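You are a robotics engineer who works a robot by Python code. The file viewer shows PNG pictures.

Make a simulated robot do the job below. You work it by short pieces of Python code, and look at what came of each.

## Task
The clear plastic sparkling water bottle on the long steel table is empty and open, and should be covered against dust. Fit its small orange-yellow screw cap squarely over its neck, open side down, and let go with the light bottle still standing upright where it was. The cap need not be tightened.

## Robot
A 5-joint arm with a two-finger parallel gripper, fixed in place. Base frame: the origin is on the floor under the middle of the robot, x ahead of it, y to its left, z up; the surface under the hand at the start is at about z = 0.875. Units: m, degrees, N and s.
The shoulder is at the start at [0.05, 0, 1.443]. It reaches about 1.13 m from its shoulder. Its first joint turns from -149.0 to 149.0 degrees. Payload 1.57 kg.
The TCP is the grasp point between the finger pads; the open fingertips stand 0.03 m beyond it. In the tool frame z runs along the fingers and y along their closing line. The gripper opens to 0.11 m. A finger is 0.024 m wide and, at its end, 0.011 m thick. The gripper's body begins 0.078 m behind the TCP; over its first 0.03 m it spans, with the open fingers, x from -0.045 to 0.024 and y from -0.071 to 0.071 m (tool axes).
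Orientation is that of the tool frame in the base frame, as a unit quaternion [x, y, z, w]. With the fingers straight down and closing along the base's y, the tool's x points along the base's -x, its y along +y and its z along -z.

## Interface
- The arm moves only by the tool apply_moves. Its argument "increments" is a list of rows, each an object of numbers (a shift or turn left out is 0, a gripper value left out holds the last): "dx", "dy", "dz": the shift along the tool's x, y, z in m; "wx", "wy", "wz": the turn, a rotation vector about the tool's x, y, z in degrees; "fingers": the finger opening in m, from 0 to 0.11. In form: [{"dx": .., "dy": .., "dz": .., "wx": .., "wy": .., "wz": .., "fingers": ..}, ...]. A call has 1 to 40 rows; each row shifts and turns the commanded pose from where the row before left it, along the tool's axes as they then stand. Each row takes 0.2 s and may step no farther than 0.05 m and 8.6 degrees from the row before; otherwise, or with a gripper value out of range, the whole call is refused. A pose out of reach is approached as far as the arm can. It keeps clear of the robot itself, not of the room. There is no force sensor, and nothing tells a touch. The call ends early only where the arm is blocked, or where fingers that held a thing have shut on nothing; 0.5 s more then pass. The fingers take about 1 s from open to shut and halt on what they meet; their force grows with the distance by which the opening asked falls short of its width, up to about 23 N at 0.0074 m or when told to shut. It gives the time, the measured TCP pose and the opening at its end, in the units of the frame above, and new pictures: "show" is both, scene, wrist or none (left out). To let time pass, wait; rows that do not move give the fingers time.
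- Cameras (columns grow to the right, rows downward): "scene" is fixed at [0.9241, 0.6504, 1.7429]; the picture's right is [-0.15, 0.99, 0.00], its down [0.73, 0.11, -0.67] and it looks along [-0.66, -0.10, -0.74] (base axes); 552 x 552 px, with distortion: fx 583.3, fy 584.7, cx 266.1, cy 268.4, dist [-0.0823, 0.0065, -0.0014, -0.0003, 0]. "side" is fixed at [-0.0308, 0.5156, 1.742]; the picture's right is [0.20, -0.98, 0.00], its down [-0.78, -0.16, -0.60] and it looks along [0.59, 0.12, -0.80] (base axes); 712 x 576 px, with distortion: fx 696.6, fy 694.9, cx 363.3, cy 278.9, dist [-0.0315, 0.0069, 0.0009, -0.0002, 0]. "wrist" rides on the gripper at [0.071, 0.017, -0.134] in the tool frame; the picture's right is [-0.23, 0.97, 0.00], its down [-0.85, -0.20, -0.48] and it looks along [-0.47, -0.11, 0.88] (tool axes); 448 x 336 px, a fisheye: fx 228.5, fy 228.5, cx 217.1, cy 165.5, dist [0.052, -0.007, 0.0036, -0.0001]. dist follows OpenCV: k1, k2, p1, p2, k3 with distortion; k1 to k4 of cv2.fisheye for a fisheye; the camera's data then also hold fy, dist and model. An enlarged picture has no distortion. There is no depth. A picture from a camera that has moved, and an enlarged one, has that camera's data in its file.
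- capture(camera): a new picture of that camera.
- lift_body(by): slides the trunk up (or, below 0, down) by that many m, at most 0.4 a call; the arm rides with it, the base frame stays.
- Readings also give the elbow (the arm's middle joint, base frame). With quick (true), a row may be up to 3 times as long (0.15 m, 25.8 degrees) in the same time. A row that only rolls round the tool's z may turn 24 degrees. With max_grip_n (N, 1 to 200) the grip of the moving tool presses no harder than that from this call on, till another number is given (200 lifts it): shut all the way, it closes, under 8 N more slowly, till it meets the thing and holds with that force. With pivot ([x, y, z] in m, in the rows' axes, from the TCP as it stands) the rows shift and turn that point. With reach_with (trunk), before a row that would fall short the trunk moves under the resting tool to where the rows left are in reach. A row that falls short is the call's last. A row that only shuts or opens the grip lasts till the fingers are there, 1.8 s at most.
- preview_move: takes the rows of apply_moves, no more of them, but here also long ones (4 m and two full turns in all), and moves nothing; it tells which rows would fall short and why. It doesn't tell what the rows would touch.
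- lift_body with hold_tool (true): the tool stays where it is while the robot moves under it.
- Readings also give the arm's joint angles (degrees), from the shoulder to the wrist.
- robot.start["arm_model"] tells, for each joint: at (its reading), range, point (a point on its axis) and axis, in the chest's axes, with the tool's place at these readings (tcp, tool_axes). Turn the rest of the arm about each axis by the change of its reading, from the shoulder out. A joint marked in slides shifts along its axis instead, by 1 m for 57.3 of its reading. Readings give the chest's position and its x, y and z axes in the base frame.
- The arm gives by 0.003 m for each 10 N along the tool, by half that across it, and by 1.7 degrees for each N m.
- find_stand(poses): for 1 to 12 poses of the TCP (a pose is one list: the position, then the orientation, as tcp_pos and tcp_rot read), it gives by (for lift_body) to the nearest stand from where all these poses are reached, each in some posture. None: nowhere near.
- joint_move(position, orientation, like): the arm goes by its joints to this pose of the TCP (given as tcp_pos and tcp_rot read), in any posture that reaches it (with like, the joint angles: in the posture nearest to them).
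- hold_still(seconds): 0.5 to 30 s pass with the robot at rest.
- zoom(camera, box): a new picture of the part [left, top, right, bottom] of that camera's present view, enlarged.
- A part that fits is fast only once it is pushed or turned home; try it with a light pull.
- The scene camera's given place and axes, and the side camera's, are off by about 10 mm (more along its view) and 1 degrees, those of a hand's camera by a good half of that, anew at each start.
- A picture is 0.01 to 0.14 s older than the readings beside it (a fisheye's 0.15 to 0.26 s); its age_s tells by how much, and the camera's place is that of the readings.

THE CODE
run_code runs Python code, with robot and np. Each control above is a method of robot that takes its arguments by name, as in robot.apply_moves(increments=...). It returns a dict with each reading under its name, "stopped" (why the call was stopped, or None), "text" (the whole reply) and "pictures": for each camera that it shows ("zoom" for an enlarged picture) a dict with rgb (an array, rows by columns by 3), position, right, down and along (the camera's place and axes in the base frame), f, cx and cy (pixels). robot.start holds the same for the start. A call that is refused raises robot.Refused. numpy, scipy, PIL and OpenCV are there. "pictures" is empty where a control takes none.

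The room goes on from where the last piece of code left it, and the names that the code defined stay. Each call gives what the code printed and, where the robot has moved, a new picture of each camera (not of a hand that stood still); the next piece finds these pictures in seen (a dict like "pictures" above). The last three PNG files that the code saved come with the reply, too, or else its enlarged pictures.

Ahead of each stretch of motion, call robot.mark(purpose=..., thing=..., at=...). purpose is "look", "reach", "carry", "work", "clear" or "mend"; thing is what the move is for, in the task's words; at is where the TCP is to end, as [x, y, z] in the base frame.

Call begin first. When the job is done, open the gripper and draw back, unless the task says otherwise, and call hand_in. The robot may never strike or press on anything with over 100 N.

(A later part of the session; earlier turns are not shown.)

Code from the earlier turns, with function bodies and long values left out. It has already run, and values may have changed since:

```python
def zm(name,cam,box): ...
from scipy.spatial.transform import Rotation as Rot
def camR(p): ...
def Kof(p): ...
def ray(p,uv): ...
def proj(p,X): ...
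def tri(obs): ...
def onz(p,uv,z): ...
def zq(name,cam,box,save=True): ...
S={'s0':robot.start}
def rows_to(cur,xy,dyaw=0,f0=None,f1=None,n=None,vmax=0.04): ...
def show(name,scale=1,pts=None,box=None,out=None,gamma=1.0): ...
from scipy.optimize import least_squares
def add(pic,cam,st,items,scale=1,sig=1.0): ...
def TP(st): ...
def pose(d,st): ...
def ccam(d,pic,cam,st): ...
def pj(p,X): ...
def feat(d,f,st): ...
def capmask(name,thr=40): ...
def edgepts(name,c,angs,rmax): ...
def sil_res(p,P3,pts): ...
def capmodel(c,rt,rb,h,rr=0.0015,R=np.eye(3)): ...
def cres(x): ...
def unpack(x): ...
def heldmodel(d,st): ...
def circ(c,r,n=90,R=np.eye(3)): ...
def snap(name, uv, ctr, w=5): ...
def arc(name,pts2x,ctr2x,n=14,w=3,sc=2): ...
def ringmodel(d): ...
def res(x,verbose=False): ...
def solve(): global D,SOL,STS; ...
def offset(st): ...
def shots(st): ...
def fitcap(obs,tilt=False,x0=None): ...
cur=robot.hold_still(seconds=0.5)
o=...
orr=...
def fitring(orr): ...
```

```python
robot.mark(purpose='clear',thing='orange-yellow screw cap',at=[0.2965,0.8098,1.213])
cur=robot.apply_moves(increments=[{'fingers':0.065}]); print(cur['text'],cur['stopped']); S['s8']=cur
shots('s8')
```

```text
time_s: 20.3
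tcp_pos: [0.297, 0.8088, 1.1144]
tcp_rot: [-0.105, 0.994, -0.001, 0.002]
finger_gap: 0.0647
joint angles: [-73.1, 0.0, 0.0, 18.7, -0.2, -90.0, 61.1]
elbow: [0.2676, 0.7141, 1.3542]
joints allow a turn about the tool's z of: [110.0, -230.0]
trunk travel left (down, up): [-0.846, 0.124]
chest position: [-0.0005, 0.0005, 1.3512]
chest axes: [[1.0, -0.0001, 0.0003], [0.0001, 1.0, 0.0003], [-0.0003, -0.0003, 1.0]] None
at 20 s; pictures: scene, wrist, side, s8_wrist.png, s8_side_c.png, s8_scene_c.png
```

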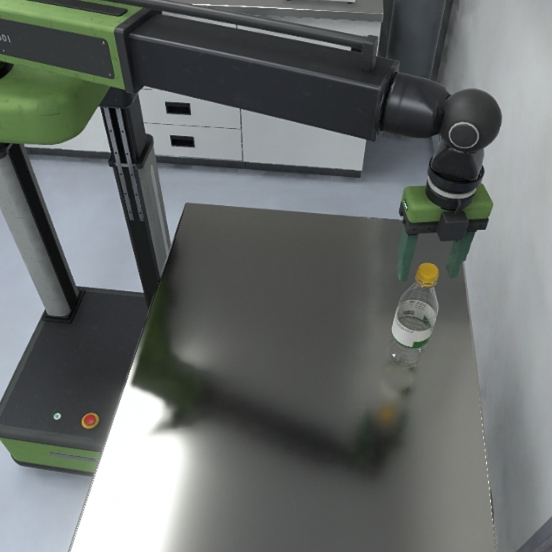

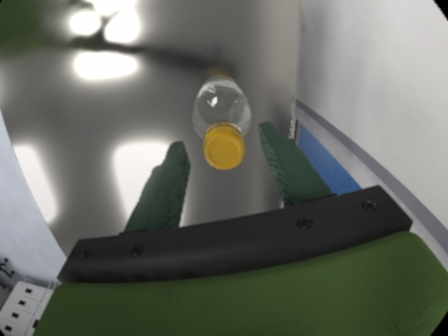

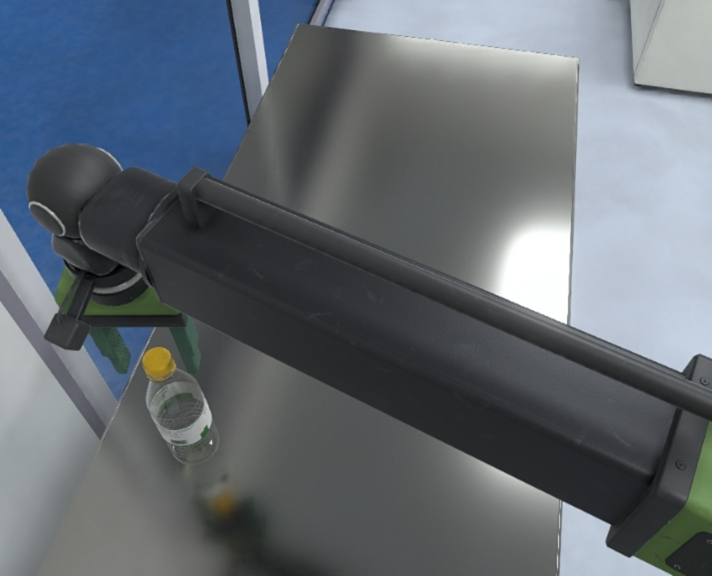

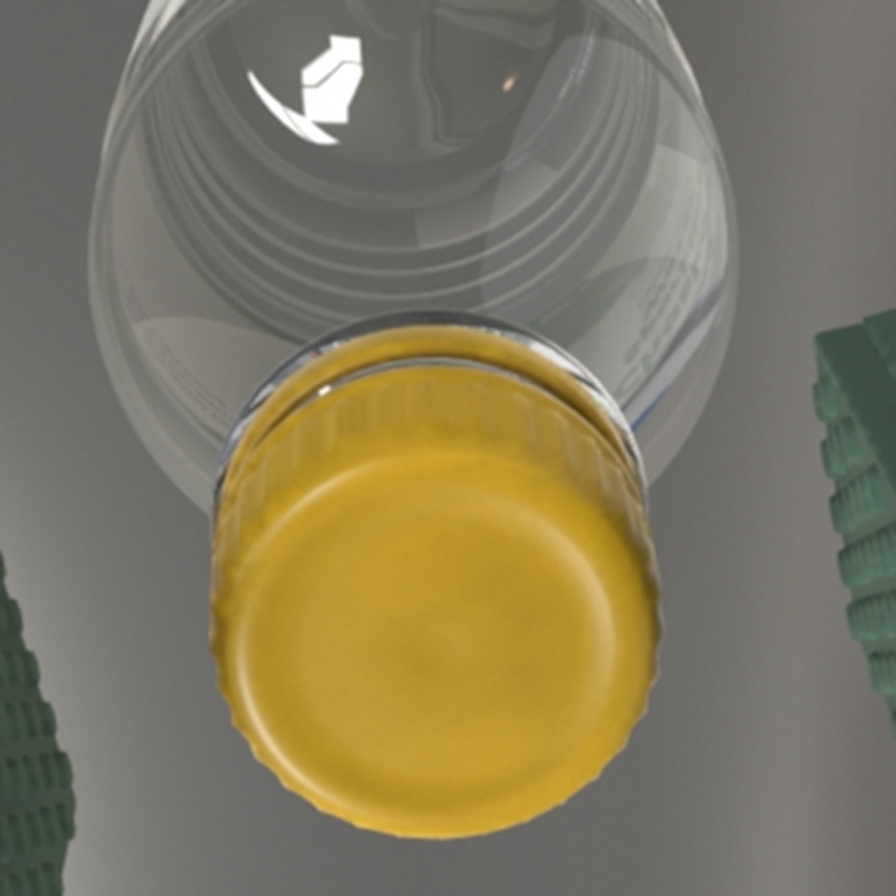

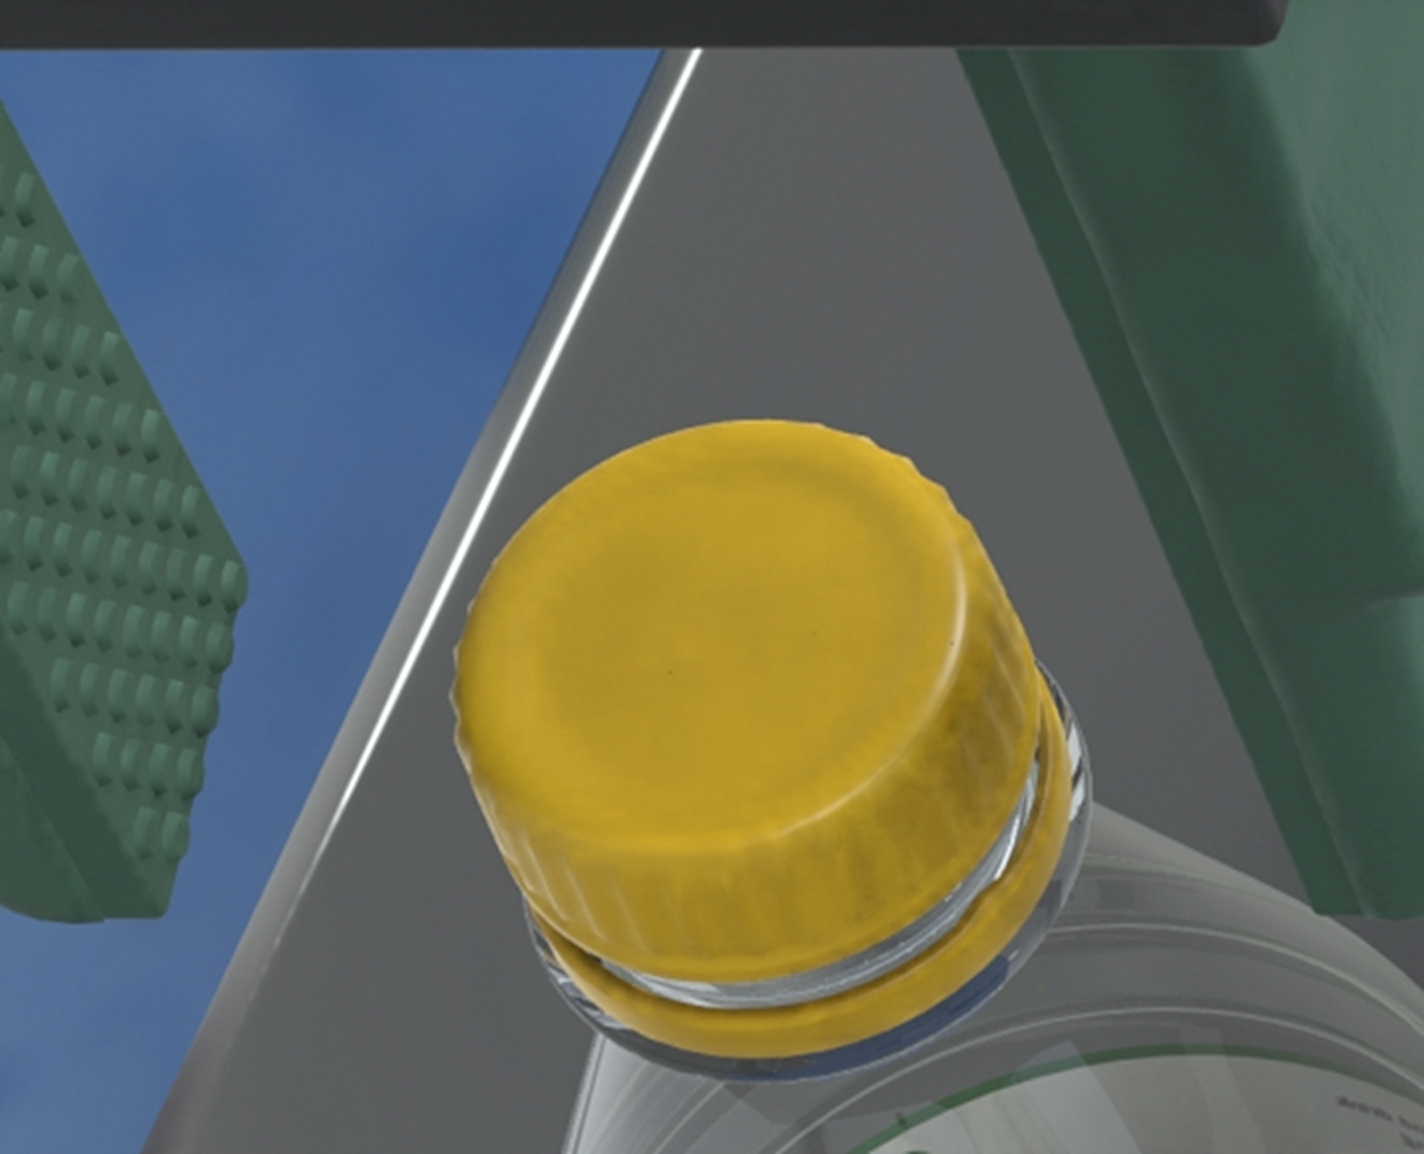

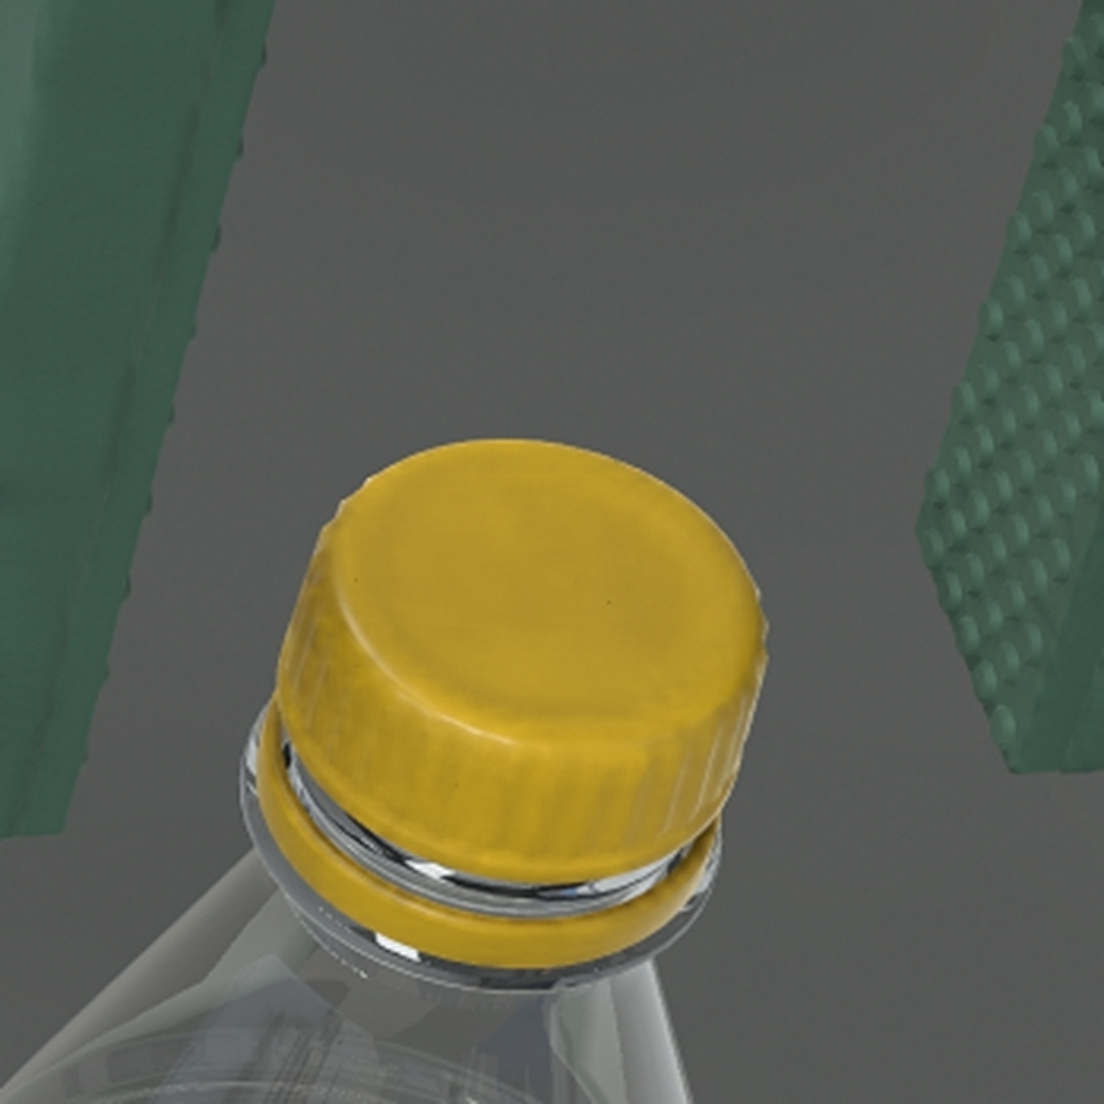

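```python
robot.mark(purpose='clear',thing='orange-yellow screw cap',at=[0.2965,0.8098,1.229])
cur=robot.lift_body(by=0.115); print(cur['text'],cur['stopped'])
zq('s9_side_c','side',[118,325,194,386],False);zq('s9_scene_c','scene',[404,243,454,293],False)
show('s9_side_c',2);show('s9_scene_c',2);zq('s9_bot','scene',[355,255,475,375])
o={('s9_side_c','side'):np.r_[arc('s9_side_c',[(520,535),(590,474),(680,433),(790,420),(880,440),(960,505)],(740,700),w=6),arc('s9_side_c',[(630,966),(690,980),(740,982),(830,966),(920,923),(985,868)],(740,700),w=5)],
   ('s9_scene_c','scene'):np.r_[arc('s9_scene_c',[(345,495),(422,450),(500,439),(600,456),(692,504),(740,560)],(535,660),w=6),arc('s9_scene_c',[(340,812),(430,864),(540,884),(605,878),(665,857)],(535,660),w=5)]}
fitcap(o,True)
fitring({('s9_side_c','side'):arc('s9_side_c',[(585,978),(635,1022),(750,1055),(900,1026),(1018,932)],(800,820),20,5),
     ('s9_scene_c','scene'):arc('s9_scene_c',[(268,838),(310,890),(420,954),(520,969),(640,940),(685,903)],(485,790),20,5)})
```

```text
time_s: 22.0
tcp_pos: [0.2965, 0.8081, 1.2293]
tcp_rot: [-0.105, 0.994, -0.001, 0.001]
finger_gap: 0.0647
joint angles: [-73.1, 0.0, 0.0, 18.7, -0.2, -90.0, 61.1]
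elbow: [0.267, 0.7145, 1.4673]
trunk travel left (down, up): [-0.961, 0.009]
chest position: [-0.0003, -0.0003, 1.4658]
chest axes: [[1.0, -0.0001, 0.0002], [0.0001, 1.0, 0.0001], [-0.0002, -0.0001, 1.0]] None
cap bottom - rim (mm) [-0.26  0.47 -6.07] tilt [ 0.1 -0.1] rms 0.19
ring shift mm [-0.28  0.46 -0.02] 0.16312384832683924
at 22 s; pictures: scene, wrist, side, s9_side_c.png, s9_scene_c.png, s9_bot.png
```

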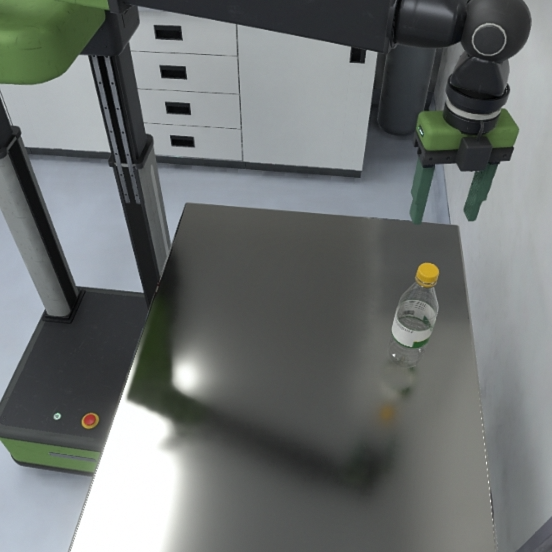

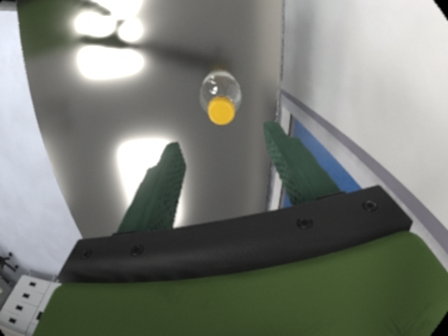

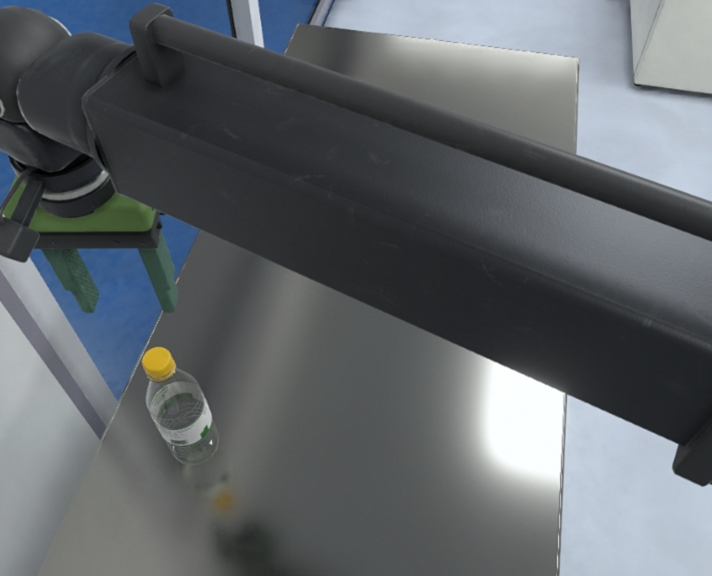

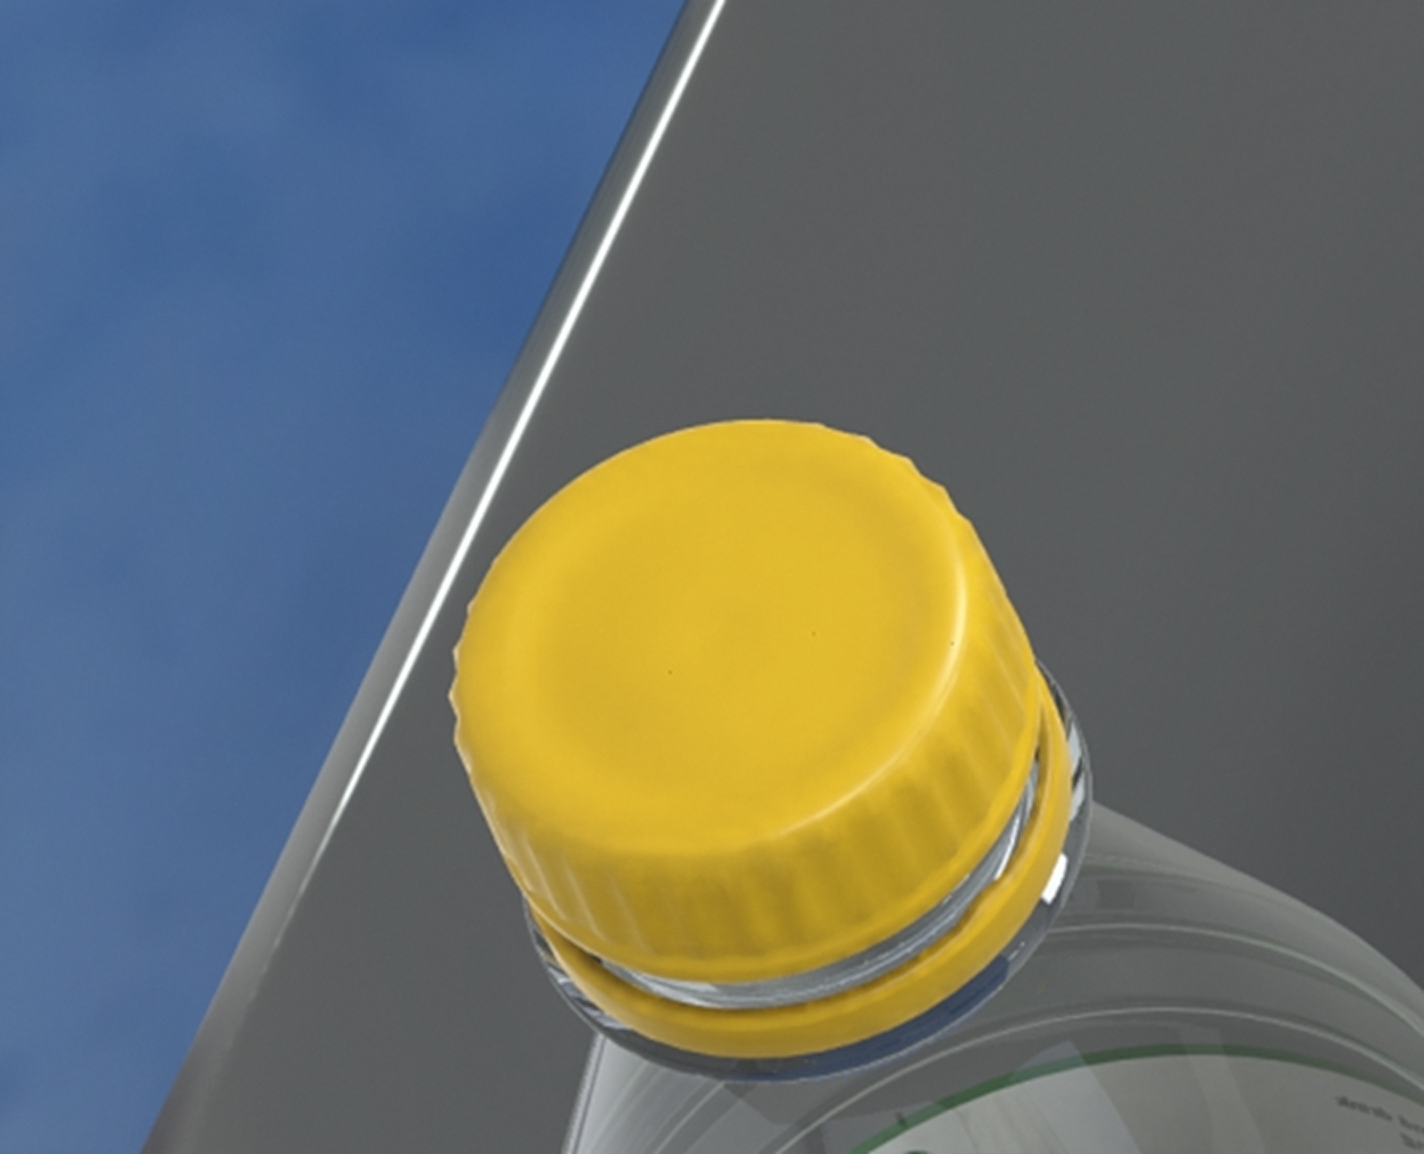

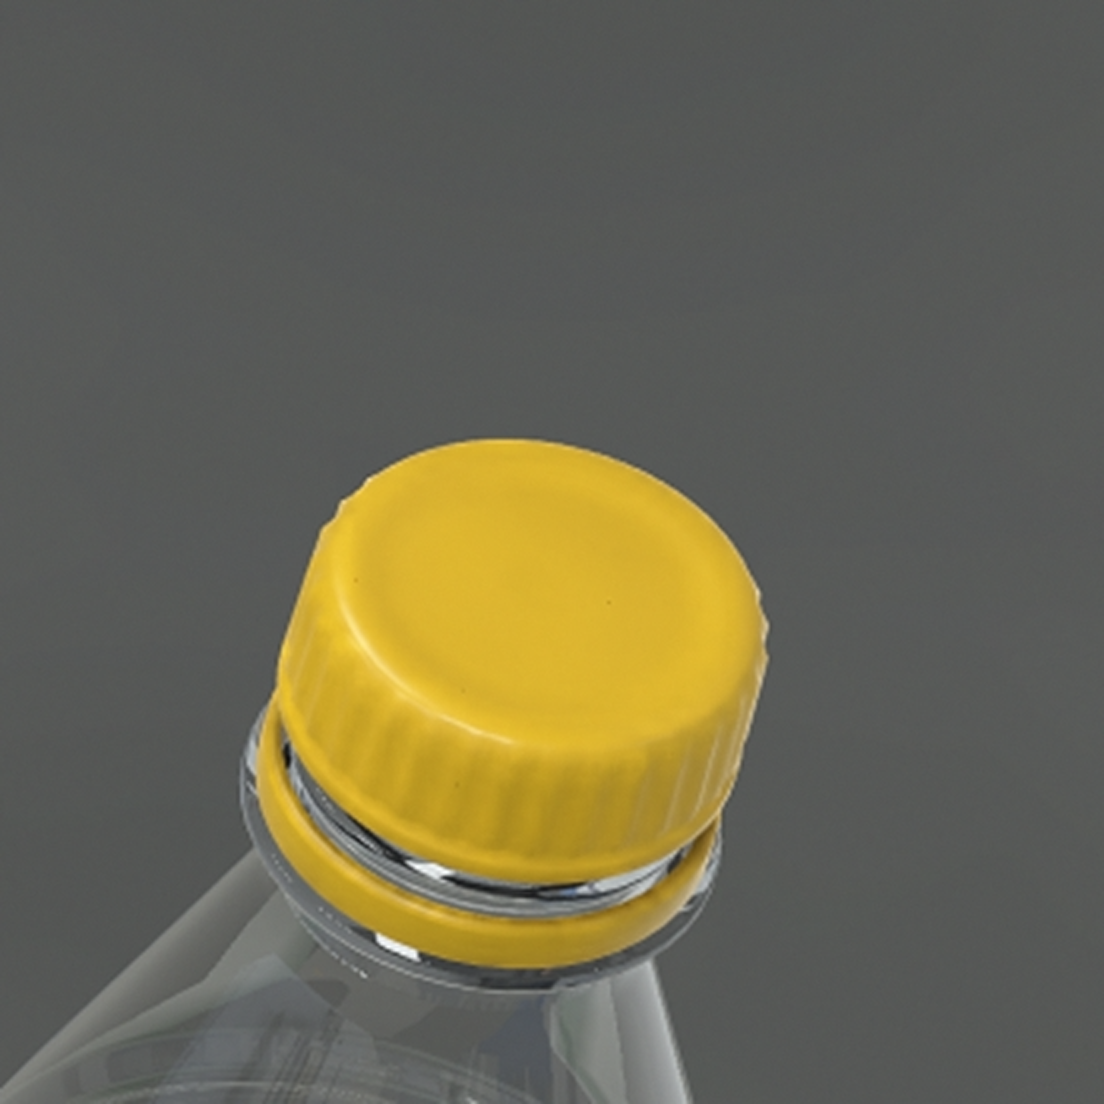

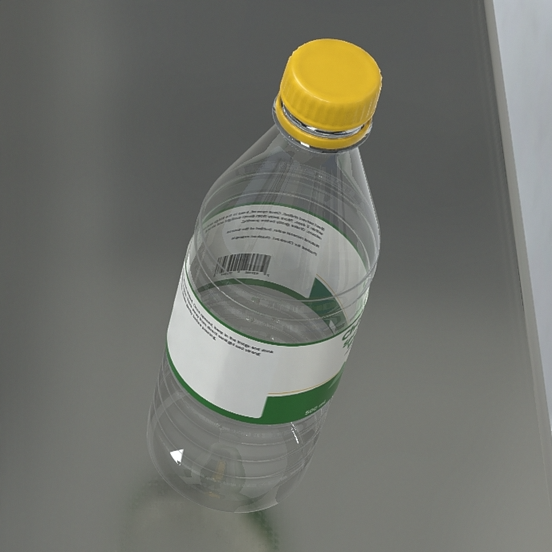

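Request:
hand_in()

```text
Handed in.
```

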